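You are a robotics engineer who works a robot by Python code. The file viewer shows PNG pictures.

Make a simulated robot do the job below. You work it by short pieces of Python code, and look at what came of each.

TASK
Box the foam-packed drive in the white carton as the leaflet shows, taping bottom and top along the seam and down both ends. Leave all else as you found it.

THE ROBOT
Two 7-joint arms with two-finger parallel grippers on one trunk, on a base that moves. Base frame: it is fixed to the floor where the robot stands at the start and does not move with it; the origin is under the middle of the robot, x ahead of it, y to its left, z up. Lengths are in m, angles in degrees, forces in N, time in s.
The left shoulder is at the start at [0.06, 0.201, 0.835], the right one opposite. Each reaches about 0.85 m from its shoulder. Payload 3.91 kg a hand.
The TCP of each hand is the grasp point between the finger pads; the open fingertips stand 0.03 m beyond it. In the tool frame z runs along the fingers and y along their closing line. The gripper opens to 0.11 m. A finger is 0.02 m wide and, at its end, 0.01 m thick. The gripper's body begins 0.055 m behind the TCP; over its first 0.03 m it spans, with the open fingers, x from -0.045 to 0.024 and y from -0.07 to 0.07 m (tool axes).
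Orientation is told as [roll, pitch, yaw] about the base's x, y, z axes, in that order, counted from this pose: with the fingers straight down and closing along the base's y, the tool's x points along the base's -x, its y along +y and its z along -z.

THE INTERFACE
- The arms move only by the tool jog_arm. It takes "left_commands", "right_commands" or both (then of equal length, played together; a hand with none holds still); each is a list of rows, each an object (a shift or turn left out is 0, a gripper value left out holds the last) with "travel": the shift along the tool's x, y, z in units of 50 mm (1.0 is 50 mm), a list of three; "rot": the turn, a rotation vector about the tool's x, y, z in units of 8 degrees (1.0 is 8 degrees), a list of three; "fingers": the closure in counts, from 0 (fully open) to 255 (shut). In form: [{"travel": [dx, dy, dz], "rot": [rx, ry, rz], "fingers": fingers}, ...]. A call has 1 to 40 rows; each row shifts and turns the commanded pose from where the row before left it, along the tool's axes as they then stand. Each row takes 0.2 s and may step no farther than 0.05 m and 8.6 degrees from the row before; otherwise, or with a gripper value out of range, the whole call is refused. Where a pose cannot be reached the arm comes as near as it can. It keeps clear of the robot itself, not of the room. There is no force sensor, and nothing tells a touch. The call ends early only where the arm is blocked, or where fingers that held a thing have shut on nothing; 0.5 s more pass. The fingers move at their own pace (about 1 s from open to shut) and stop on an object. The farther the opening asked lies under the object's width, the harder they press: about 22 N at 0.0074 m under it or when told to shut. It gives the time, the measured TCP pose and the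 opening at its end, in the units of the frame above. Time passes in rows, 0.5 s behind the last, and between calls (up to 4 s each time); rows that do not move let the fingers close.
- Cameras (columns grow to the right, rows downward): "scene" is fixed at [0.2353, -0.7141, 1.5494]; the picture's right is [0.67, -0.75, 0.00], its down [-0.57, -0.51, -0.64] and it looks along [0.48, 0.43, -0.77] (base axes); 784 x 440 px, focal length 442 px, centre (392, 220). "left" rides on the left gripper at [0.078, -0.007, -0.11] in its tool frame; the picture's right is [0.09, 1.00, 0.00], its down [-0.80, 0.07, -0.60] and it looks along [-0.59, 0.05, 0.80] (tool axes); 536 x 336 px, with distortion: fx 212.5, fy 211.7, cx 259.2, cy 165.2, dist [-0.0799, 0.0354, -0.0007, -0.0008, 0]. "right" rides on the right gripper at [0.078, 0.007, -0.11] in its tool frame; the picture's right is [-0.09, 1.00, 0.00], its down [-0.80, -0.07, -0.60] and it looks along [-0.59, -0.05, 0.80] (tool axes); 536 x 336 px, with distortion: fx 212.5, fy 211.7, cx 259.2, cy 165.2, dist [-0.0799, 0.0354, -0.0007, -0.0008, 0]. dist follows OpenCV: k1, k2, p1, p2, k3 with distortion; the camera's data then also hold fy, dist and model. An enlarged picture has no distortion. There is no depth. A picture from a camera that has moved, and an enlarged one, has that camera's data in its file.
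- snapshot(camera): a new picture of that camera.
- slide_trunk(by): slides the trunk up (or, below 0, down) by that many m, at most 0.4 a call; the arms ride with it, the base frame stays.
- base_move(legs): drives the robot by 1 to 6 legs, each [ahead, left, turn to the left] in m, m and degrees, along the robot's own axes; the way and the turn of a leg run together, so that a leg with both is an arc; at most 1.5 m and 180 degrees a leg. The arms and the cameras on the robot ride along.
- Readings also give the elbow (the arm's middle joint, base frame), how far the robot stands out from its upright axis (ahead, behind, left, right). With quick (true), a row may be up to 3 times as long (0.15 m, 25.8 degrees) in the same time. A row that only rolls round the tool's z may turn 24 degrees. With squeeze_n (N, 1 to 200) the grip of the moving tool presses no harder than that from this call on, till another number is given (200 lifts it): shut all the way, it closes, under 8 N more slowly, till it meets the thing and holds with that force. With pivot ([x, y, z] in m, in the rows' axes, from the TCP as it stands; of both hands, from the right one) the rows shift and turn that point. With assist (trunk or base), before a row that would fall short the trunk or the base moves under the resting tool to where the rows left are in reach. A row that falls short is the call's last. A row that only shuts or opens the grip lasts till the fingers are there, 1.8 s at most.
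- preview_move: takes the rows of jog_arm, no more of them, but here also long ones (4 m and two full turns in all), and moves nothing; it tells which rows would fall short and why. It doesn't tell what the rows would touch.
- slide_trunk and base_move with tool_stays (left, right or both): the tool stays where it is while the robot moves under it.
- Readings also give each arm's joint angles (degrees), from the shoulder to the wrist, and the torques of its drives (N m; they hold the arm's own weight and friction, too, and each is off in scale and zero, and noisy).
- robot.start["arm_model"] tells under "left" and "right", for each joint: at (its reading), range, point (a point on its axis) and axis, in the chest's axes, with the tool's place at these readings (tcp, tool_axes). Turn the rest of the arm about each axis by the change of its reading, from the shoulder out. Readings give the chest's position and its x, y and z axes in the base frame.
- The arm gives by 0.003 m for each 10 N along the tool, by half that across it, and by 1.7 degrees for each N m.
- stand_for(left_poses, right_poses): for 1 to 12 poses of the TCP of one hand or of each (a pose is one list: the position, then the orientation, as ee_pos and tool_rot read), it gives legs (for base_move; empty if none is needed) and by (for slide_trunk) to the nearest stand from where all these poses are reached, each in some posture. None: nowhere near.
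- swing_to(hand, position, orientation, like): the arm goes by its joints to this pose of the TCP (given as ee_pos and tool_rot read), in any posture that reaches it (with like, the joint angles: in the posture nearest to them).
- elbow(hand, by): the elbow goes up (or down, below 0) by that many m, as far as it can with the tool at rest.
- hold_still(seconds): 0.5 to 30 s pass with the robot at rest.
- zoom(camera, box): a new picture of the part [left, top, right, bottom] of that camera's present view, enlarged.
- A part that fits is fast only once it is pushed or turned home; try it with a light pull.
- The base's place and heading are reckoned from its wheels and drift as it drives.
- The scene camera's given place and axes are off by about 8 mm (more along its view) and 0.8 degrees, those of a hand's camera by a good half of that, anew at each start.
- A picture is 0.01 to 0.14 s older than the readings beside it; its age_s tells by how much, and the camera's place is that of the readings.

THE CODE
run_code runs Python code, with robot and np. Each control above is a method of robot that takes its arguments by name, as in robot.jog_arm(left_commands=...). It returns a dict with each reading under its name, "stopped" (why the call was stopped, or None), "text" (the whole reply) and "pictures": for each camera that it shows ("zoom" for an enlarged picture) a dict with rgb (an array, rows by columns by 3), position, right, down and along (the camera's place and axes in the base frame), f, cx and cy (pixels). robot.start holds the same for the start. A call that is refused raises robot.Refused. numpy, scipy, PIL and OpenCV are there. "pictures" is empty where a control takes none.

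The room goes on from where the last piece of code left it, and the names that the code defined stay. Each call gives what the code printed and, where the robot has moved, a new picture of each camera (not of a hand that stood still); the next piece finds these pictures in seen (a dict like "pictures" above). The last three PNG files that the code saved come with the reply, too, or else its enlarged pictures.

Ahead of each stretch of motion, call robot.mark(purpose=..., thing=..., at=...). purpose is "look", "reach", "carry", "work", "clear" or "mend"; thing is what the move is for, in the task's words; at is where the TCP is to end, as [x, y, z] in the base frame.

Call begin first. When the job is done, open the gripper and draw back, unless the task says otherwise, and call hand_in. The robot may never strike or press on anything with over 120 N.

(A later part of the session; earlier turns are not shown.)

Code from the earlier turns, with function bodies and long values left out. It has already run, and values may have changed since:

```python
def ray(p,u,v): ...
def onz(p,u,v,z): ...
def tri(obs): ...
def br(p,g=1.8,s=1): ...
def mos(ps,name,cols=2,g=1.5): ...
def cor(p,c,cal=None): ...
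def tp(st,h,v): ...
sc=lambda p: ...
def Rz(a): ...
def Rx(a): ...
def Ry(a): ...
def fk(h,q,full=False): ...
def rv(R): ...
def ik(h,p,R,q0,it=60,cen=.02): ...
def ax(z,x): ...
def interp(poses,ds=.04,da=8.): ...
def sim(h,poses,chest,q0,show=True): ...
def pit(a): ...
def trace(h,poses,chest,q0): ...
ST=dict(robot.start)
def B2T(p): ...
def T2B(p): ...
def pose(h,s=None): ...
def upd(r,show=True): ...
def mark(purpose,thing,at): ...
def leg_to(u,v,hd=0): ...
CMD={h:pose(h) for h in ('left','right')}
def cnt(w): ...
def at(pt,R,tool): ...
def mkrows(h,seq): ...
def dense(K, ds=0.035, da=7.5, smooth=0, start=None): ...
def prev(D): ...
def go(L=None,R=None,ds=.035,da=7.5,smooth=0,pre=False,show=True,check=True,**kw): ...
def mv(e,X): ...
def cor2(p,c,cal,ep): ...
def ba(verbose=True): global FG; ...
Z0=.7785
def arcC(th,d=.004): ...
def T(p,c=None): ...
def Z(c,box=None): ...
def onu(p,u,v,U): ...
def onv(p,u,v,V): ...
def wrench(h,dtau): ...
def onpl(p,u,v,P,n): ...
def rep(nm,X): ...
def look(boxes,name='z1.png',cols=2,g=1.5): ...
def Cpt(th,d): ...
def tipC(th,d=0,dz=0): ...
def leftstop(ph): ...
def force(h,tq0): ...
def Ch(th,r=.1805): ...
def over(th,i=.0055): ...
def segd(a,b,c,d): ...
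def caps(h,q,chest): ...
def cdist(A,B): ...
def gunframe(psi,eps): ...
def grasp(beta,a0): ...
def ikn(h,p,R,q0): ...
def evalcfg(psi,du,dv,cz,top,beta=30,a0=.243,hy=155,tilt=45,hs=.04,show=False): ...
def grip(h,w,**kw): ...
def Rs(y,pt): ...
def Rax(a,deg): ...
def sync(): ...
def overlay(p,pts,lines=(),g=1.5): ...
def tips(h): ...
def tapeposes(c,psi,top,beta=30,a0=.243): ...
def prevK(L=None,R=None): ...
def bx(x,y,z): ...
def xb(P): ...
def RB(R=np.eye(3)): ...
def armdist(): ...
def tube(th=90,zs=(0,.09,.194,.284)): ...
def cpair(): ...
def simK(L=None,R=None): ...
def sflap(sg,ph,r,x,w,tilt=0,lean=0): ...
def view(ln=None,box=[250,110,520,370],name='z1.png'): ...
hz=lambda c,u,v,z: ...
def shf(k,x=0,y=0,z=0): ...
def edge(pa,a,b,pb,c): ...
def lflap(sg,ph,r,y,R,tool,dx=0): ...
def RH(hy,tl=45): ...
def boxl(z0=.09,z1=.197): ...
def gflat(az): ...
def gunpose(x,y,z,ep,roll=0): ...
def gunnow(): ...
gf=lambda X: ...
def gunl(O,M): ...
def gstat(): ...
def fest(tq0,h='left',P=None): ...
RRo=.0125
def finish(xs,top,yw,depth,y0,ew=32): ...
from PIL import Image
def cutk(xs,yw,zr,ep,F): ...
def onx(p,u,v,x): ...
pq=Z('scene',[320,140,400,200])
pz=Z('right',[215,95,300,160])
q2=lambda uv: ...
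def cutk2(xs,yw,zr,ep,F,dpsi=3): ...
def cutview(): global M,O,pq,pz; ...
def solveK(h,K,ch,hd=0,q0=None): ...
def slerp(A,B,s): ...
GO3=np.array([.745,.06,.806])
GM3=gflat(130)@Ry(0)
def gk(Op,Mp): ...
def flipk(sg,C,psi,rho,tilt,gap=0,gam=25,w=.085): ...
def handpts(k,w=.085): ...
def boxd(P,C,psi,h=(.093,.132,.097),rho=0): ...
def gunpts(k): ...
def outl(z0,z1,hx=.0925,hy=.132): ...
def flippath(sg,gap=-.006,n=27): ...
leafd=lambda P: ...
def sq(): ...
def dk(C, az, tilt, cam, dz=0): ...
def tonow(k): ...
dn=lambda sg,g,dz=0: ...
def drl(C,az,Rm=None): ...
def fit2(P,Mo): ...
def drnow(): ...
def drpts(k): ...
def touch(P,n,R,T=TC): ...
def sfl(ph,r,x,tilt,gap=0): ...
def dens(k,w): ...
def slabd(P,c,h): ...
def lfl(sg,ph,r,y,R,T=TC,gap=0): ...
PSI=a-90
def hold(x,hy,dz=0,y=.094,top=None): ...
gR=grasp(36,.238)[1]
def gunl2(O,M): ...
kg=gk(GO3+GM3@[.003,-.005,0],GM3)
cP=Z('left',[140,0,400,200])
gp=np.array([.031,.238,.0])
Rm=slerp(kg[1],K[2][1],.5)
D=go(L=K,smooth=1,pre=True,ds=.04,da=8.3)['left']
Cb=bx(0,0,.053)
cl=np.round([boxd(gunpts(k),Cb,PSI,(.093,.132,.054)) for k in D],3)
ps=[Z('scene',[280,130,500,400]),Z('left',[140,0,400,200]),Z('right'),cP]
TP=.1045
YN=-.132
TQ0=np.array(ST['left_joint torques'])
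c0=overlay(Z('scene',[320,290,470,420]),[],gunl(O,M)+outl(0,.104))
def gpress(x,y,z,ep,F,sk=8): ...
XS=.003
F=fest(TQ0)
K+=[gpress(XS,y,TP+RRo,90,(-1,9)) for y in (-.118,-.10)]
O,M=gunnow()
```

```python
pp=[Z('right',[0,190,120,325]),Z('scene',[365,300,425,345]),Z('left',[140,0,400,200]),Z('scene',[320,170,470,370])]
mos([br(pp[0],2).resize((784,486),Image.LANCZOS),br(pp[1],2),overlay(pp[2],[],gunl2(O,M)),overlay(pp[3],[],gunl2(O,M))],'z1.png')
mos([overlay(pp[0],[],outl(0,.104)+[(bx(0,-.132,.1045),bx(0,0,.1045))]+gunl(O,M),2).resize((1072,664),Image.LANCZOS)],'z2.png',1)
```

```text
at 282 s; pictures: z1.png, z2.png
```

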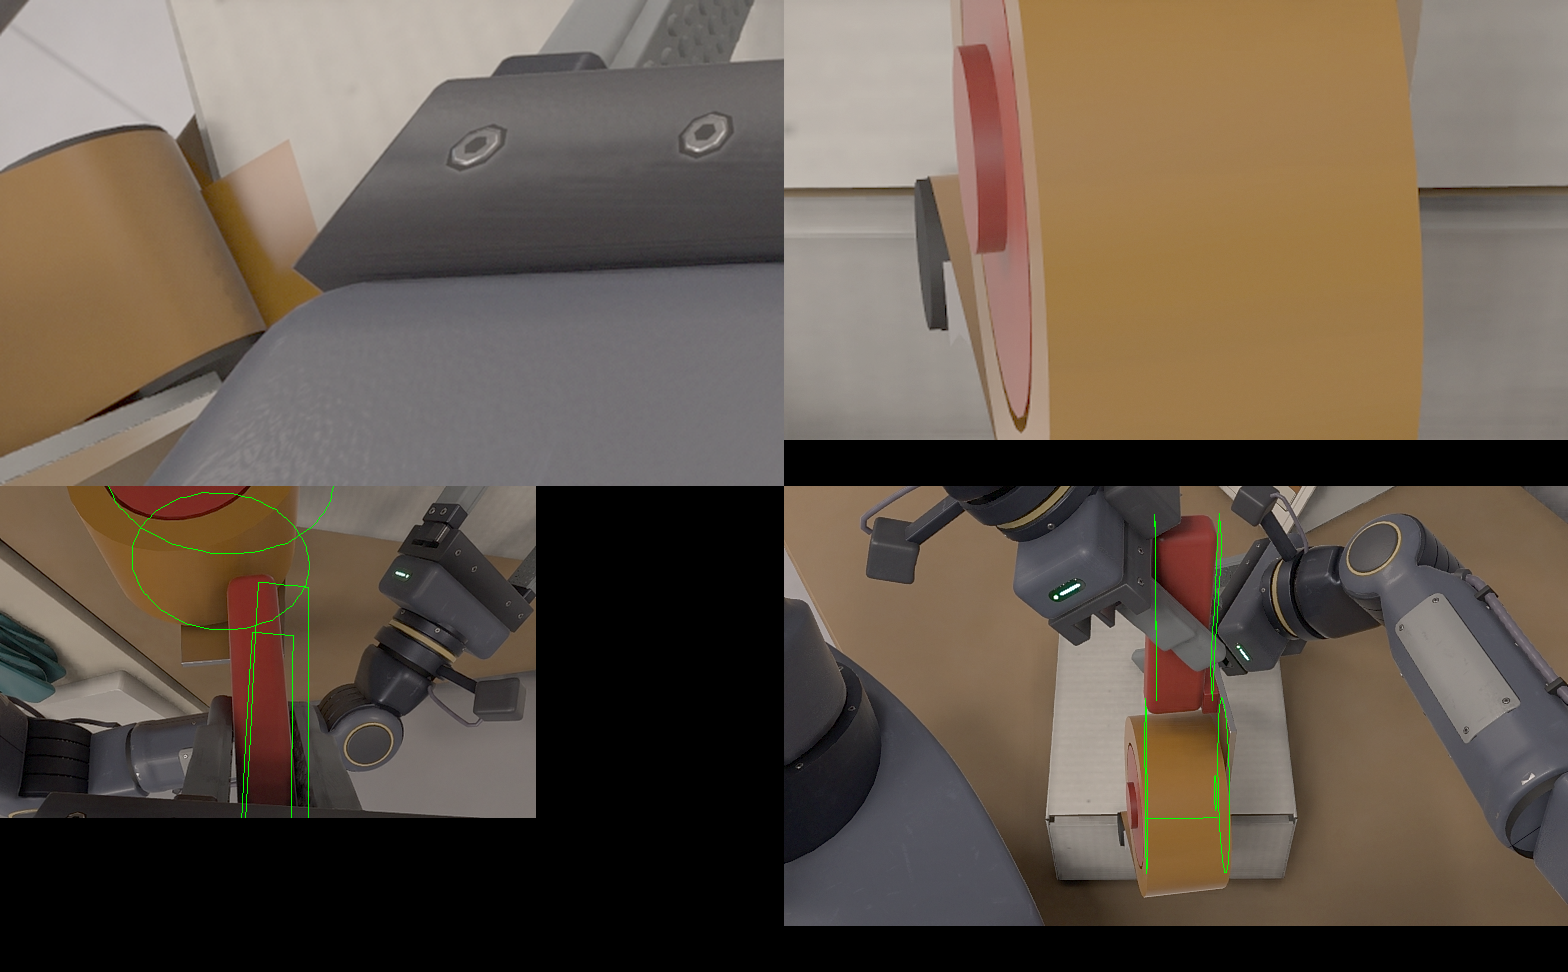

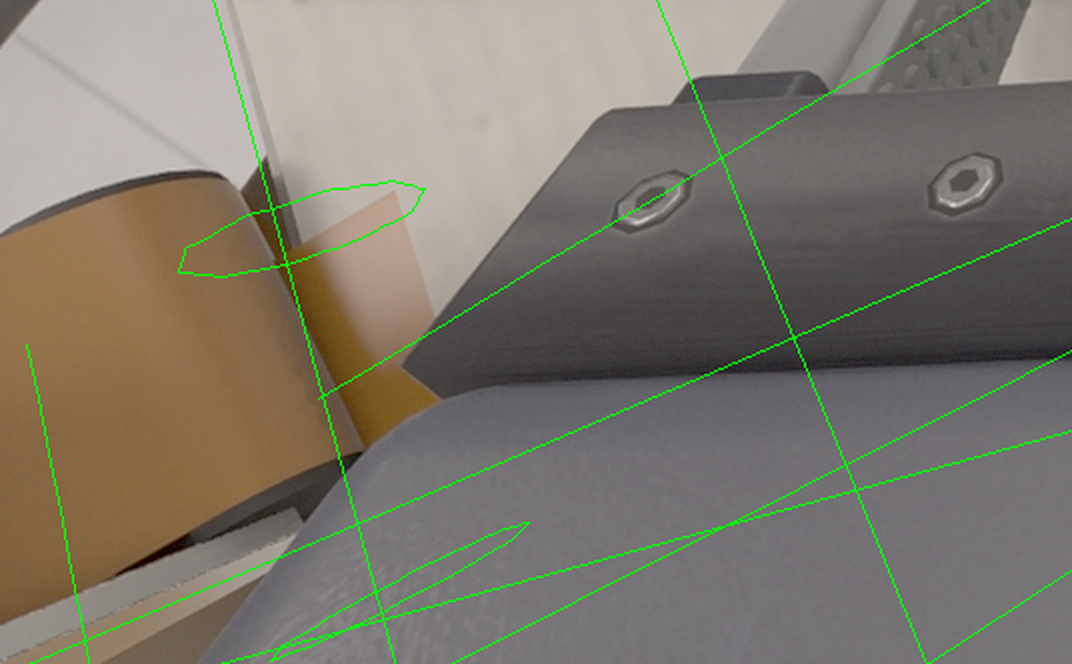

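```python
X,e=tri([(pp[1],147,254),(pp[0],52.5,111)]);print('roller end',xb(X),e)
mark('mend','top tape',gunpose(XS,-.118,.119,90)[0])
go(L=[gunpose(XS+.003,-.118,.1175,90),gunpose(XS+.005,-.118,.1205,90)],ds=.02,show=False);gstat();print(fest(TQ0))
def tv():
    global O,M,pp
    O,M=gunnow();pp=[Z('right',[0,170,150,325]),Z('scene',[345,280,445,360]),Z('left',[140,0,400,200]),Z('scene',[320,170,470,370])]
    mos([overlay(pp[0],[],gunl(O,M)+[(bx(0,-.132,.1045),bx(0,0,.1045))],2).resize((784,486),Image.LANCZOS),overlay(pp[1],[],gunl(O,M)),overlay(pp[2],[],gunl2(O,M)),overlay(pp[3],[],gunl2(O,M))],'z1.png')
tv()
```

```text
roller end [-0.0373 -0.1443  0.1142] [8.146271244443702e-05, 8.146271244442336e-05]
left err mm [ 0.8 -1.5  0.1] deg [-0.54  0.67 -0.03]
roller [ 0.0082 -0.1222  0.1202] w 0.0245 tqL [0.39, 6.9, -4.39, -7.55, -0.16, -1.37, -0.49] tqR [-4.49, -11.95, 2.28, -0.39, -0.98, 0.17, -0.15]
[-1.0918 -2.254   1.5447]
at 282 s; pictures: scene, left, z1.png
```

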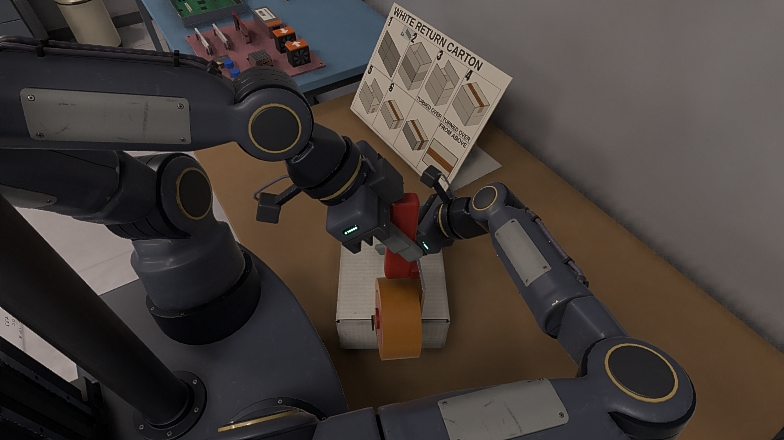

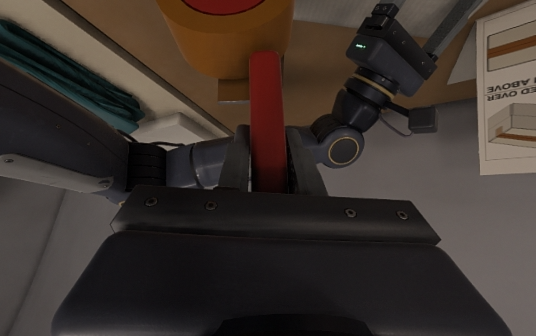

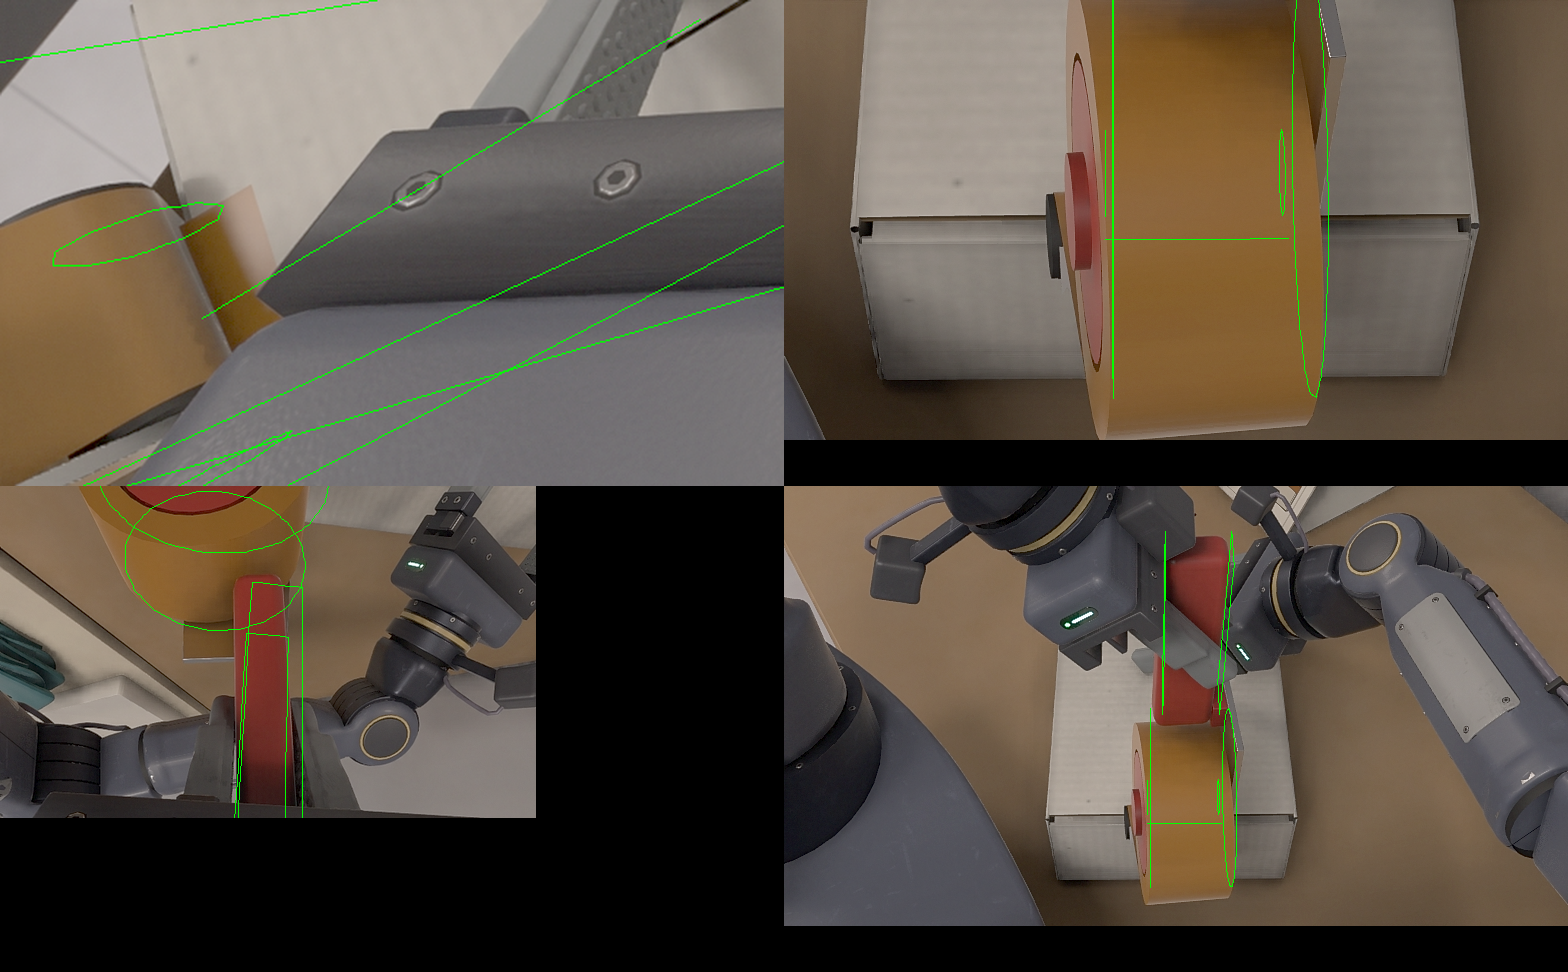

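```python
go(L=[gunpose(XS+.007,-.116,.1235,91),gunpose(XS+.008,-.108,.1235,92)],ds=.02,show=False);gstat();print(fest(TQ0));tv()
```

```text
left err mm [-0.5 -0.3 -0.6] deg [0.1  0.26 0.07]
roller [ 0.0095 -0.1087  0.1229] w 0.0219 tqL [-0.34, 6.82, -4.45, -8.43, 0.27, -1.09, -0.09] tqR [-4.84, -11.71, 2.11, -0.68, -0.92, 0.35, -0.15]
[-0.1726 -0.0677 -1.091 ]
at 284 s; pictures: scene, left, z1.png
```

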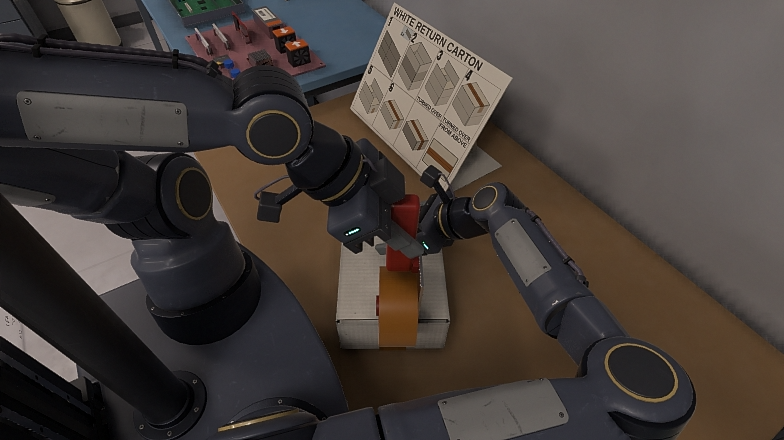

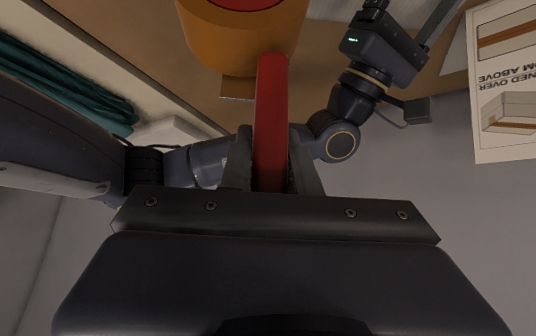

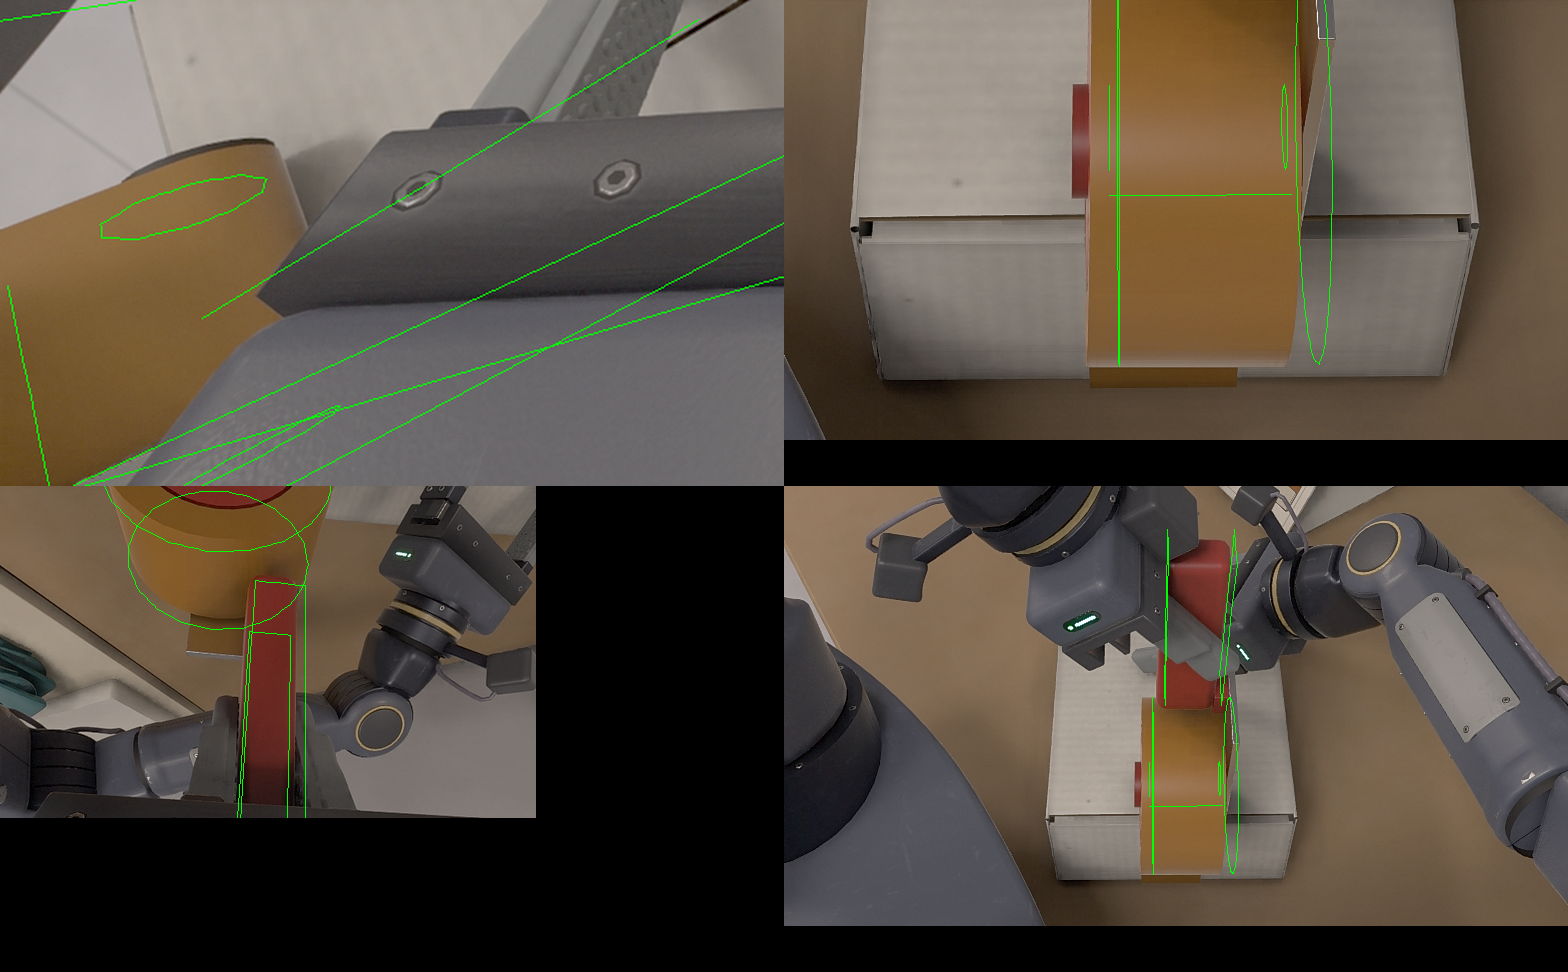

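```python
gR=grasp(37.8,.238)[1];gp=np.array([.031,.238,.0]);gstat();XS=.003;TP=.1052
KL=[gunpose(XS,-.108,.118,92),gpress(XS,-.106,TP+RRo,92,(-1,9)),gpress(XS,-.087,TP+RRo,92,(-1,9))]
mark('work','top tape',gpress(XS,.1445,.05,26,(7.5,1))[0])
go(L=KL,ds=.011,show=False);gstat();F=fest(TQ0);print(F,cpair());assert F[2]>3
KL=[None,gpress(XS,-.072,TP+RRo,91,(-1,9)),gpress(XS,-.052,TP+RRo,90,(-1,9)),gpress(XS,-.032,TP+RRo,89,(-1,9)),gpress(XS,-.025,TP+RRo,89,(-1,9))]
KR=[hold(.032,154,.003),hold(.05,168,.006,.105),hold(.066,177,.008,.15),hold(.066,177,.006,.198),hold(.065,177,-.007,.2)]
print(prevK(L=[k or CMD['left'] for k in KL],R=KR));simK(KL,KR)
go(L=KL,R=KR,ds=[.011,.014,.022,.022,.008],show=False);gstat();print(fest(TQ0),cpair())
O,M=gunnow();pp=[Z('scene',[310,160,490,370]),Z('right'),Z('left')];mos([overlay(p,[],gunl(O,M)+outl(0,.104)) for p in pp],'z1.png')
```

```text
roller [ 0.0021 -0.1087  0.123 ] w 0.0219 tqL [-0.34, 6.82, -4.45, -8.43, 0.27, -1.09, -0.09] tqR [-4.84, -11.71, 2.11, -0.68, -0.92, 0.35, -0.15]
left err mm [-0.4 -1.3  4.7] deg [ 0.24 -0.31 -0.  ]
roller [ 0.0039 -0.0879  0.1195] w 0.0219 tqL [1.6, 5.69, -1.55, -1.86, -0.03, 0.76, -0.03] tqR [-4.79, -11.64, 2.32, -0.57, -0.93, 0.24, -0.12]
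[-1.1988 -2.094  17.2868] [(np.float64(0.103), 5, 1), (np.float64(0.125), 5, 2), (np.float64(0.13), 3, 0)]
every row is in reach
dist [0.105 0.119 0.128 0.125 0.108 0.024 0.024] {'left': array([ 54., -31.,  76., 131.,  36.,  31., -36.]), 'right': array([-22., 104.,  62.,   2., -36., 107.,  66.])}
left err mm [ 0.1 -0.4  6.2] deg [ 0.35 -0.44 -0.11]
right err mm [-3.1 -2.   8.6] deg [-0.19  0.86 -0.17]
roller [ 0.0042 -0.0231  0.1212] w 0.0219 tqL [1.29, 2.74, -1.27, -2.58, -0.36, 0.8, -0.06] tqR [-5.14, -11.97, -1.29, -1.17, -1.28, -1.0, -0.5]
[ 1.4693 -1.1946 12.061 ] [(np.float64(0.026), 5, 0), (np.float64(0.033), 5, 1), (np.float64(0.073), 3, 0)]
at 288 s; pictures: scene, right, left, z1.png
```

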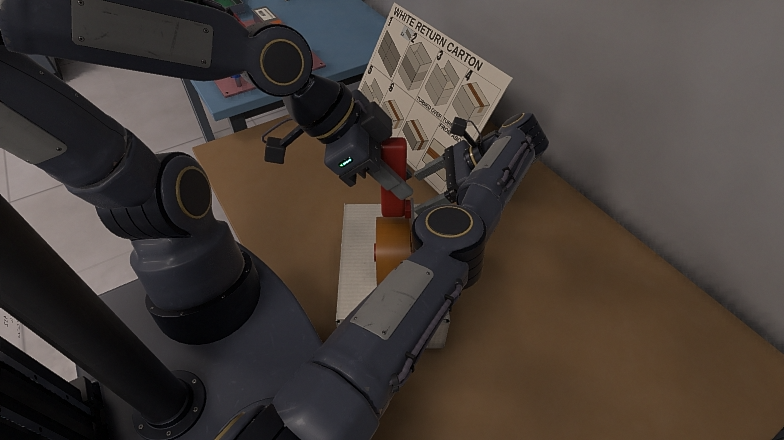

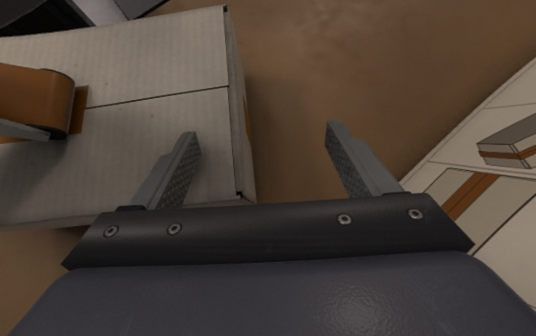

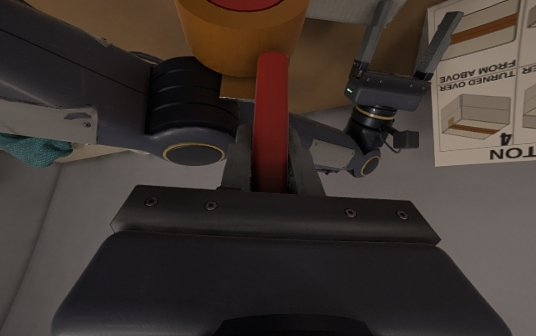

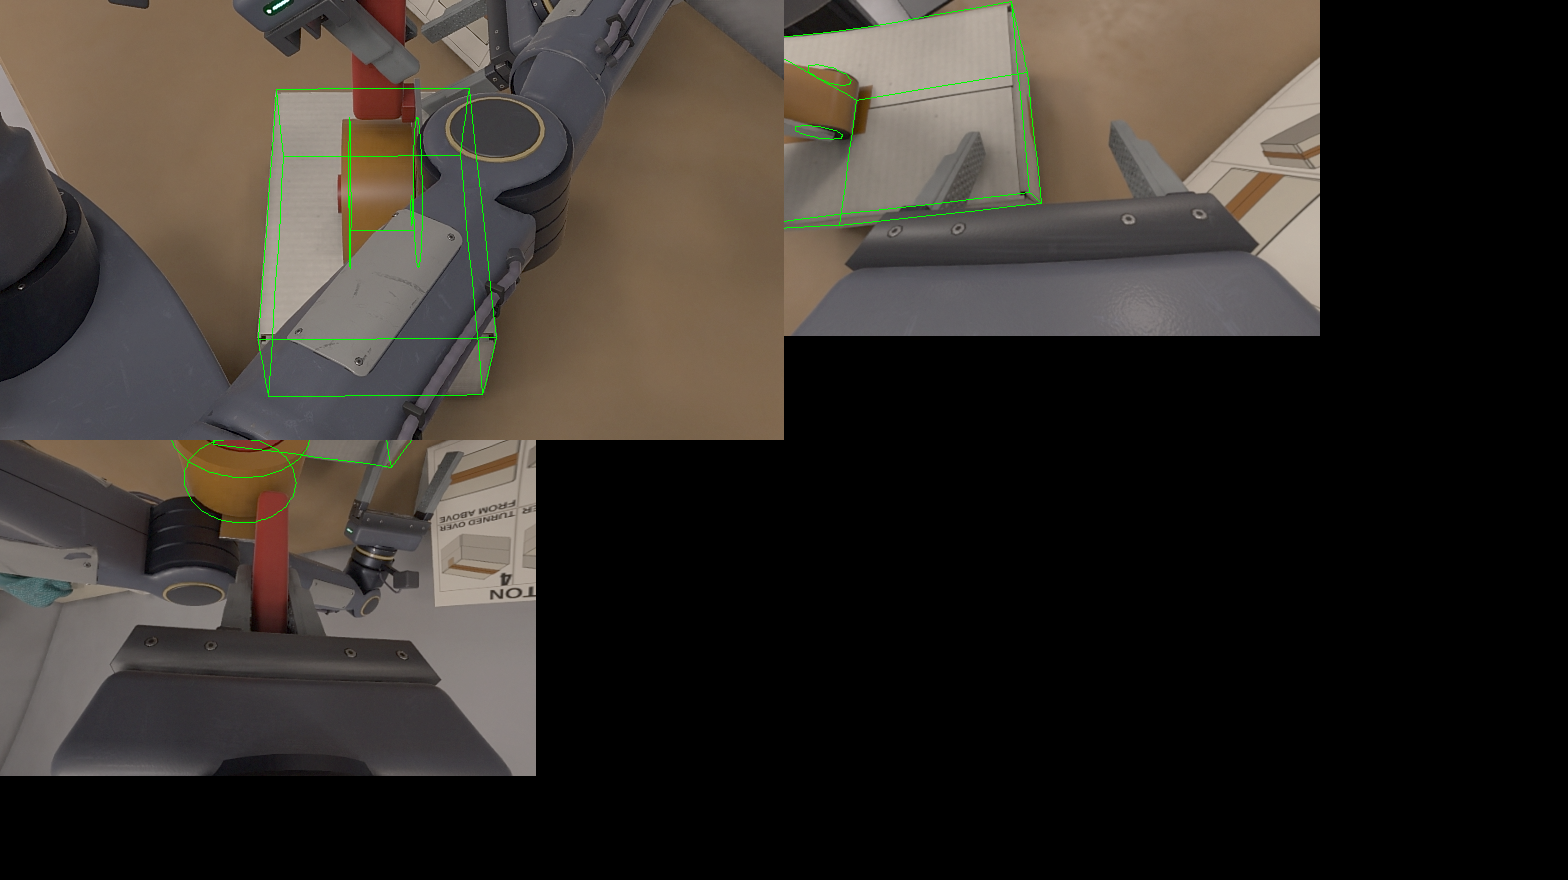

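```python
print(ST['right_joint angles']);gp=np.array([.031,.2408,.0]);YW=.132
print([xb(onz(pp[1],*uv,Z0+TP)) for uv in ((88,86),(81,133),(85,108),(228,87),(222,6),(236,192))])
K=[gpress(XS,y,TP+RRo,ep,(-1.5,f)) for y,ep,f in ((.01,83,9),(.05,74,8.5),(.09,65,8),(YW-.012,57,7))]
K2=[]
for eta,ep in ((80,52),(60,45),(40,38),(20,32),(0,28)):
    n=np.array([np.cos(np.radians(eta)),np.sin(np.radians(eta))]);c=np.array([YW-.006,TP-.007])+(RRo+.006)*n
    K2.append(gpress(XS,c[0],c[1],ep,7*n+1.2*np.array([-n[1],n[0]])))
K3=[gpress(XS,YW+RRo,z,ep,(7.5,1)) for z,ep in ((.075,28),(.049,29))]
KC=[cutk(XS,YW,.051,ep,F) for ep,F in ((39,(6,.5)),(46.5,(5,1)))]+[cutk(XS,YW,.051,50,(8,1.5)),cutk(XS,YW,.041,50,(15,3))]
print(prevK(L=K+K2+K3+KC),prevK(R=[hold(.065,177,-.013,.2)]));simK(K+K2+K3+KC)
go(L=K,ds=.018,da=6,show=False);gstat();c0=Z('right')
go(L=K2+K3,ds=[.04]*5+[.013]*2,da=7.5,show=False);gstat();print(cpair())
def cutview():
    global O,M,pz,pq
    gstat();O,M=gunnow();print('eps',np.degrees(np.arcsin(M[2,1])))
    pz=Z('right',[205,60,325,160]);pq=Z('scene',[330,110,480,260]);mos([br(pz,2.2).resize((784,486),Image.LANCZOS),overlay(pq,[],gunl(O,M)+outl(0,.104)),Z('right'),c0],'z1.png')
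cutview()
```

```text
[-22.9, 104.0, 63.6, 1.6, -36.9, 108.0, 66.8]
[array([-0.0197, -0.0014,  0.1052]), array([ 0.0264, -0.0026,  0.1052]), array([ 0.0027, -0.0017,  0.1052]), array([0.0048, 0.126 , 0.1052]), array([-0.0865,  0.1264,  0.1052]), array([0.0915, 0.1255, 0.1052])]
every row is in reach every row is in reach
dist [0.042 0.059 0.078 0.095 0.08  0.076 0.081 0.093 0.105 0.12  0.136 0.137 0.138 0.132 0.128 0.115 0.108 0.1   0.092] {'left': array([ 64.,  39.,  52.,  90.,   5.,  58., -43.]), 'right': array([-23., 104.,  64.,   2., -37., 108.,  67.])}
left err mm [0.5 0.1 2.5] deg [-1.77  0.97 -0.06]
roller [0.0035 0.1225 0.1174] w 0.0222 tqL [-2.62, -12.04, 3.09, -5.46, -0.74, -1.02, -0.85] tqR [-4.73, -12.79, -1.14, -0.7, -1.21, -1.17, -0.52]
left err mm [-1.1  4.  -1.4] deg [ 1.13 -0.76 -0.05]
roller [0.     0.143  0.0497] w 0.0218 tqL [-5.38, -19.14, 5.83, -2.87, 2.25, 1.42, 0.36] tqR [-4.58, -12.37, -1.16, -0.77, -1.22, -1.24, -0.53]
[(np.float64(0.136), 5, 3), (np.float64(0.162), 5, 2), (np.float64(0.163), 5, 5)]
roller [0.     0.143  0.0497] w 0.0218 tqL [-5.38, -19.14, 5.83, -2.87, 2.25, 1.42, 0.36] tqR [-4.58, -12.37, -1.16, -0.77, -1.22, -1.24, -0.53]
eps 30.361047132025977
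at 294 s; pictures: scene, left, z1.png
```

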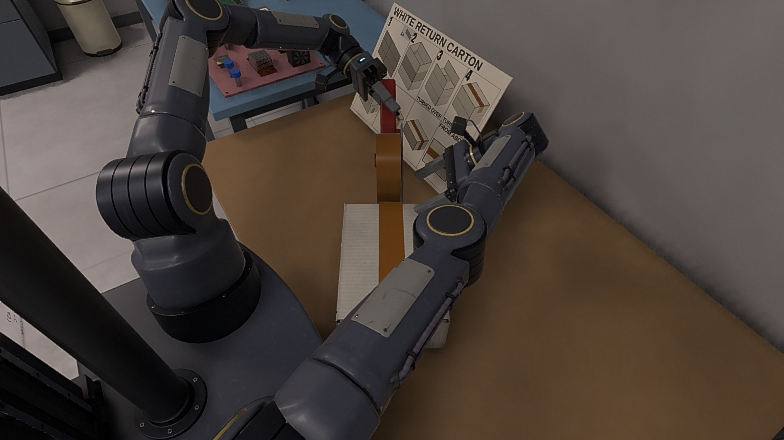

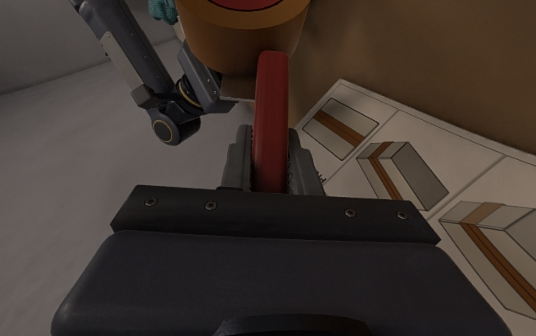

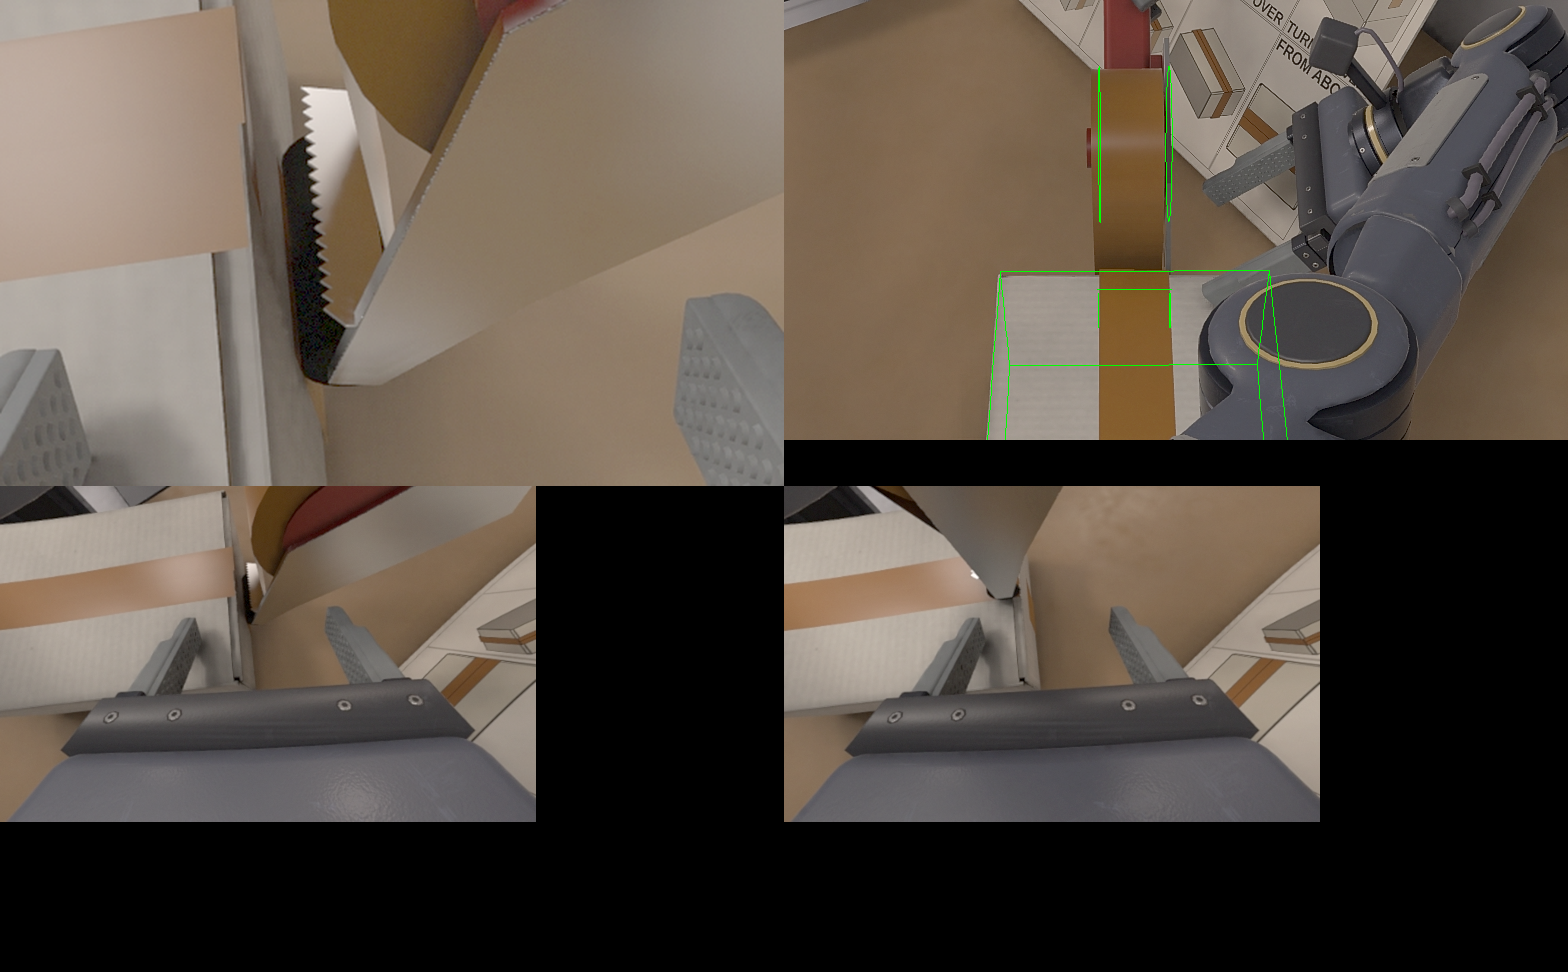

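```python
pz=Z('right',[215,58,275,150]);pz2=Z('right',[222,95,266,140])
mos([br(pz,2.4).resize((1072,664),Image.LANCZOS),overlay(pz2,[bx(.027,.1325,z) for z in (.1,.08,.06,.04)],[],2.4).resize((1072,664),Image.LANCZOS)],'z1.png',1);print(xb(pz['position']))
```

```text
[0.113  0.1548 0.2529]
at 294 s; pictures: z1.png
```

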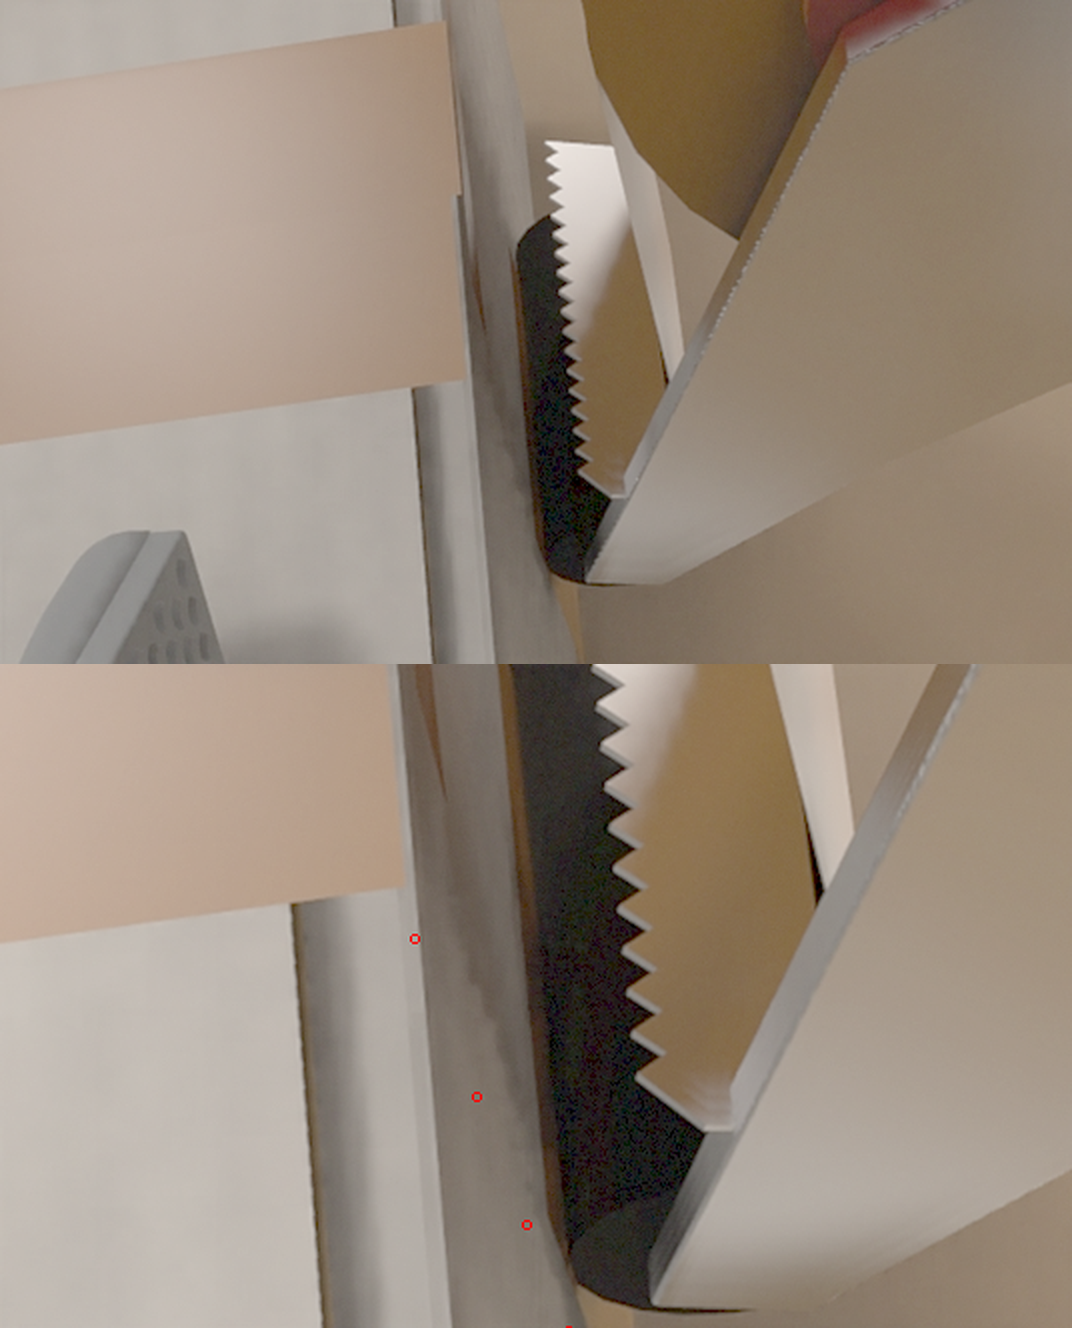

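```python
mark('look','top tape on the far end',gunpose(XS,YW+RRo+.006,.051,29)[0])
go(L=[gunpose(XS+.001,YW+RRo+.006,.051,29)],ds=.01,show=False);gstat()
pz=Z('right',[215,58,285,150]);mos([br(pz,2.4).resize((1072,664),Image.LANCZOS)],'z1.png',1)
```

```text
left err mm [ 0.6  1.  -0.7] deg [ 0.14 -0.01  0.15]
roller [0.0044 0.152  0.0499] w 0.0218 tqL [-5.46, -20.09, 5.65, -4.26, 1.98, 1.05, 0.15] tqR [-4.54, -12.36, -1.37, -0.9, -1.3, -1.25, -0.53]
at 296 s; pictures: scene, left, z1.png
```

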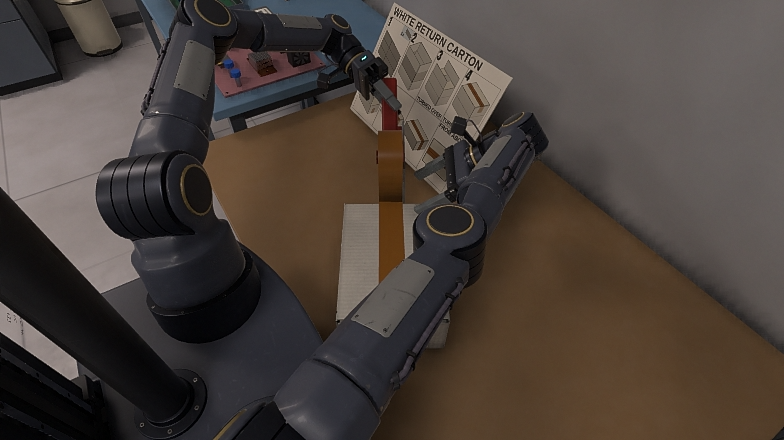

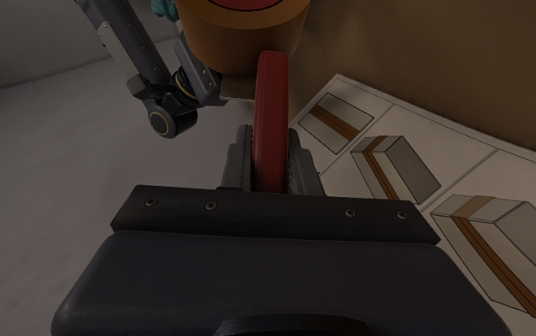

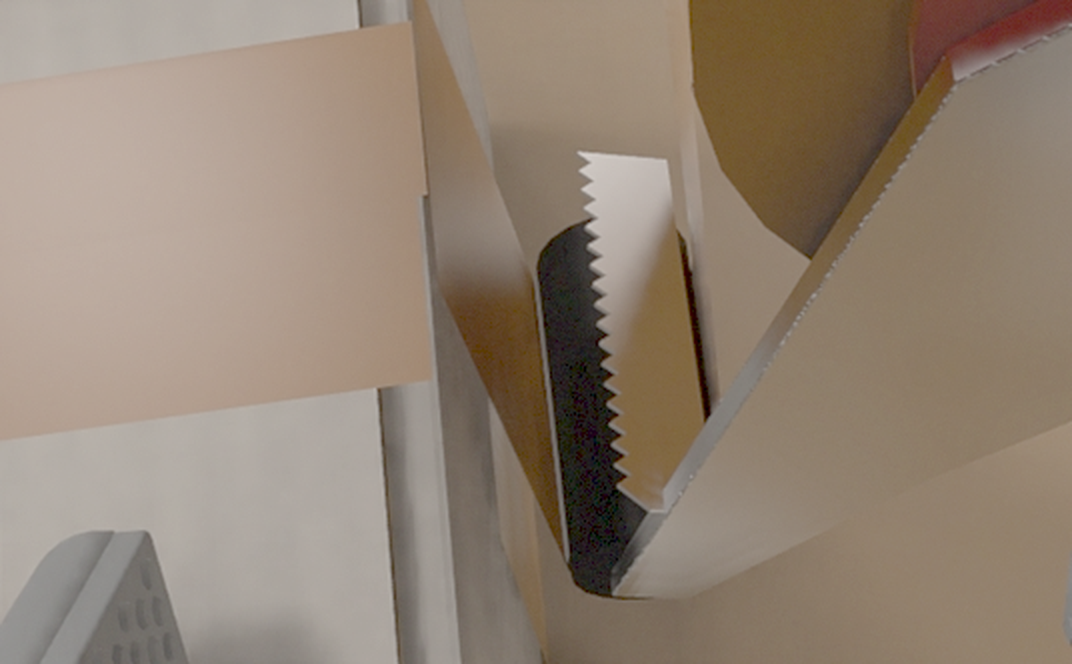

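```python
tU=np.array(ST['left_joint torques']);print(-fest(np.array([-5.38,-19.14,5.83,-2.87,2.25,1.42,.36])))
def ony(p,u,v,y):
    o,d=ray(p,u,v);o=xb(o);d=Rz(-PSI)@d;return o+d*(y-o[1])/d[1]
for nm,uv,z in [('flap end',(381,390),TP),('tape end',(432,381),TP),('wall top',(441,440),.1),('wall top',(461,660),.1),('wall bot',(545,660),.003),('wall bot',(465,10),.003)]: print(nm,xb(onz(pz,uv[0]/2,uv[1]/2,Z0+z)))
for nm,uv in [('roller l',(568,565)),('blade',(617,488))]: print(nm,[onx(pz,uv[0]/2,uv[1]/2,x) for x in (.026,.03)])
for nm,uv in [('roller l',(537,272)),('blade',(578,152))]: print(nm,[onx(pz,uv[0]/2,uv[1]/2,x) for x in (-.026,-.022)])
```

```text
[-0.3236  2.4111  0.1559]
flap end [0.0269 0.1272 0.1052]
tape end [0.0267 0.133  0.1052]
wall top [0.0313 0.1327 0.1   ]
wall top [0.0578 0.1327 0.1   ]
wall bot [0.025  0.1336 0.003 ]
wall bot [-0.1145  0.1315  0.003 ]
roller l [array([0.026 , 0.1422, 0.0466]), array([0.03  , 0.1428, 0.0561])]
blade [array([0.026 , 0.1513, 0.0703]), array([0.03  , 0.1515, 0.0787])]
roller l [array([-0.026 ,  0.1424,  0.0433]), array([-0.022 ,  0.1427,  0.0493])]
blade [array([-0.026 ,  0.1517,  0.0707]), array([-0.022 ,  0.1518,  0.076 ])]
at 296 s; pictures: none, as the robot has not moved
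```

```python
YW=.1283;XS=.0035
KL=[gunpose(XS,YW+RRo+.004,.088,28),gpress(XS,YW+RRo,.089,28,(8.5,0)),gpress(XS,YW+RRo,.07,28,(8.5,.5)),gpress(XS,YW+RRo,.049,29,(8.5,.5))]
KR=[hold(.065,177,-.0115,.2),None,None,None]
mark('mend','roll the top tape down the end',KL[-1][0]);go(L=KL,R=KR,ds=.02,show=False);gstat();print(fest(tU))
pz=Z('right',[215,58,285,150]);mos([br(pz,2.4).resize((1072,664),Image.LANCZOS)],'z1.png',1)
```

```text
left err mm [3.2 2.9 1.1] deg [ 1.02 -0.46  0.22]
right err mm [-3.  -1.8 11.2] deg [-0.62  1.78 -0.09]
roller [0.0051 0.1382 0.0551] w 0.023 tqL [-6.12, -17.71, 6.06, -1.92, 2.3, 1.93, 0.46] tqR [-3.44, -8.42, -2.28, -0.8, -2.45, -2.19, -0.84]
[-0.4197  4.9829  1.0207]
at 297 s; pictures: scene, left, z1.png
```

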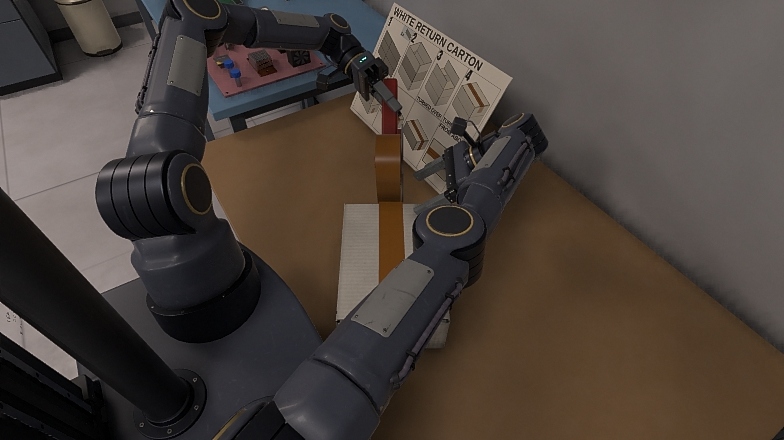

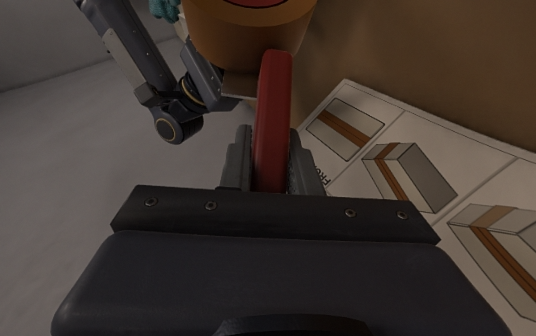

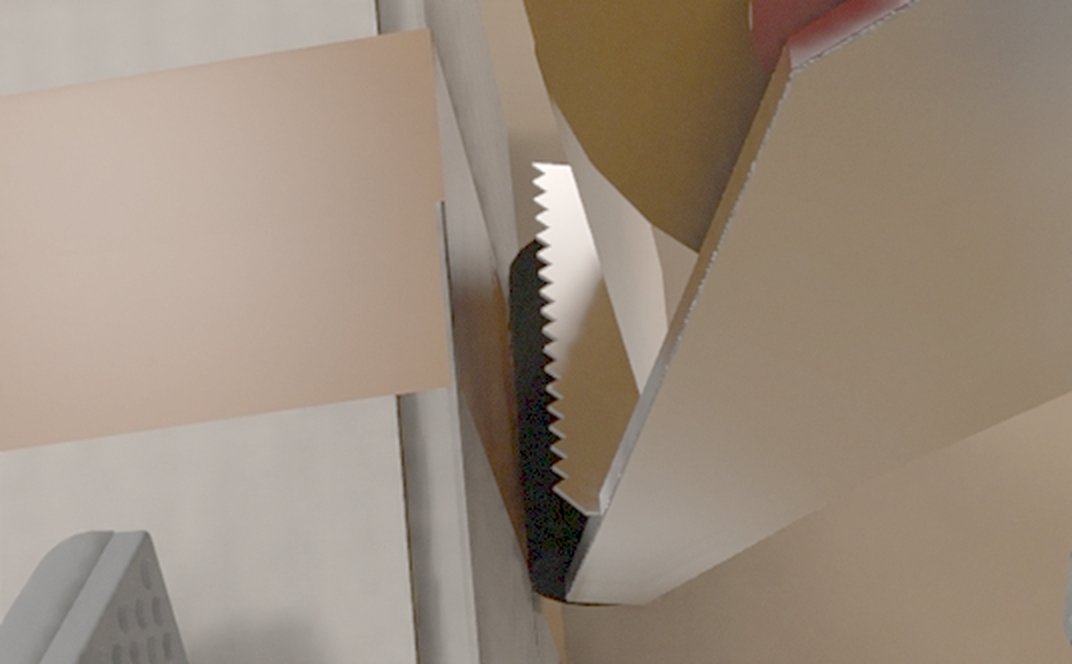

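```python
YW=.130
KC=[cutk(XS,YW,.052,ep,F) for ep,F in ((39,(5,.5)),(50,(3,.5)))]+[cutk(XS,YW,.052,50,(8,1.5)),cutk(XS,YW,.042,50,(15,3))]
mark('work','cut the top tape',KC[-1][0]);go(L=KC,da=5.6,ds=[.035,.035,.008,.008],show=False);gstat()
c1=Z('right',[215,58,285,150]);mos([br(c1,2.4).resize((1072,664),Image.LANCZOS),Z('scene',[330,110,480,260])],'z1.png',1)
```

```text
left err mm [4.7 8.  5.4] deg [ 1.22 -1.59  0.99]
roller [0.0083 0.1327 0.0571] w 0.0243 tqL [-7.08, -8.34, 3.83, 4.88, 0.93, 3.83, 0.64] tqR [-3.23, -8.66, -2.24, -0.82, -2.4, -2.21, -0.83]
at 299 s; pictures: scene, left, z1.png
```

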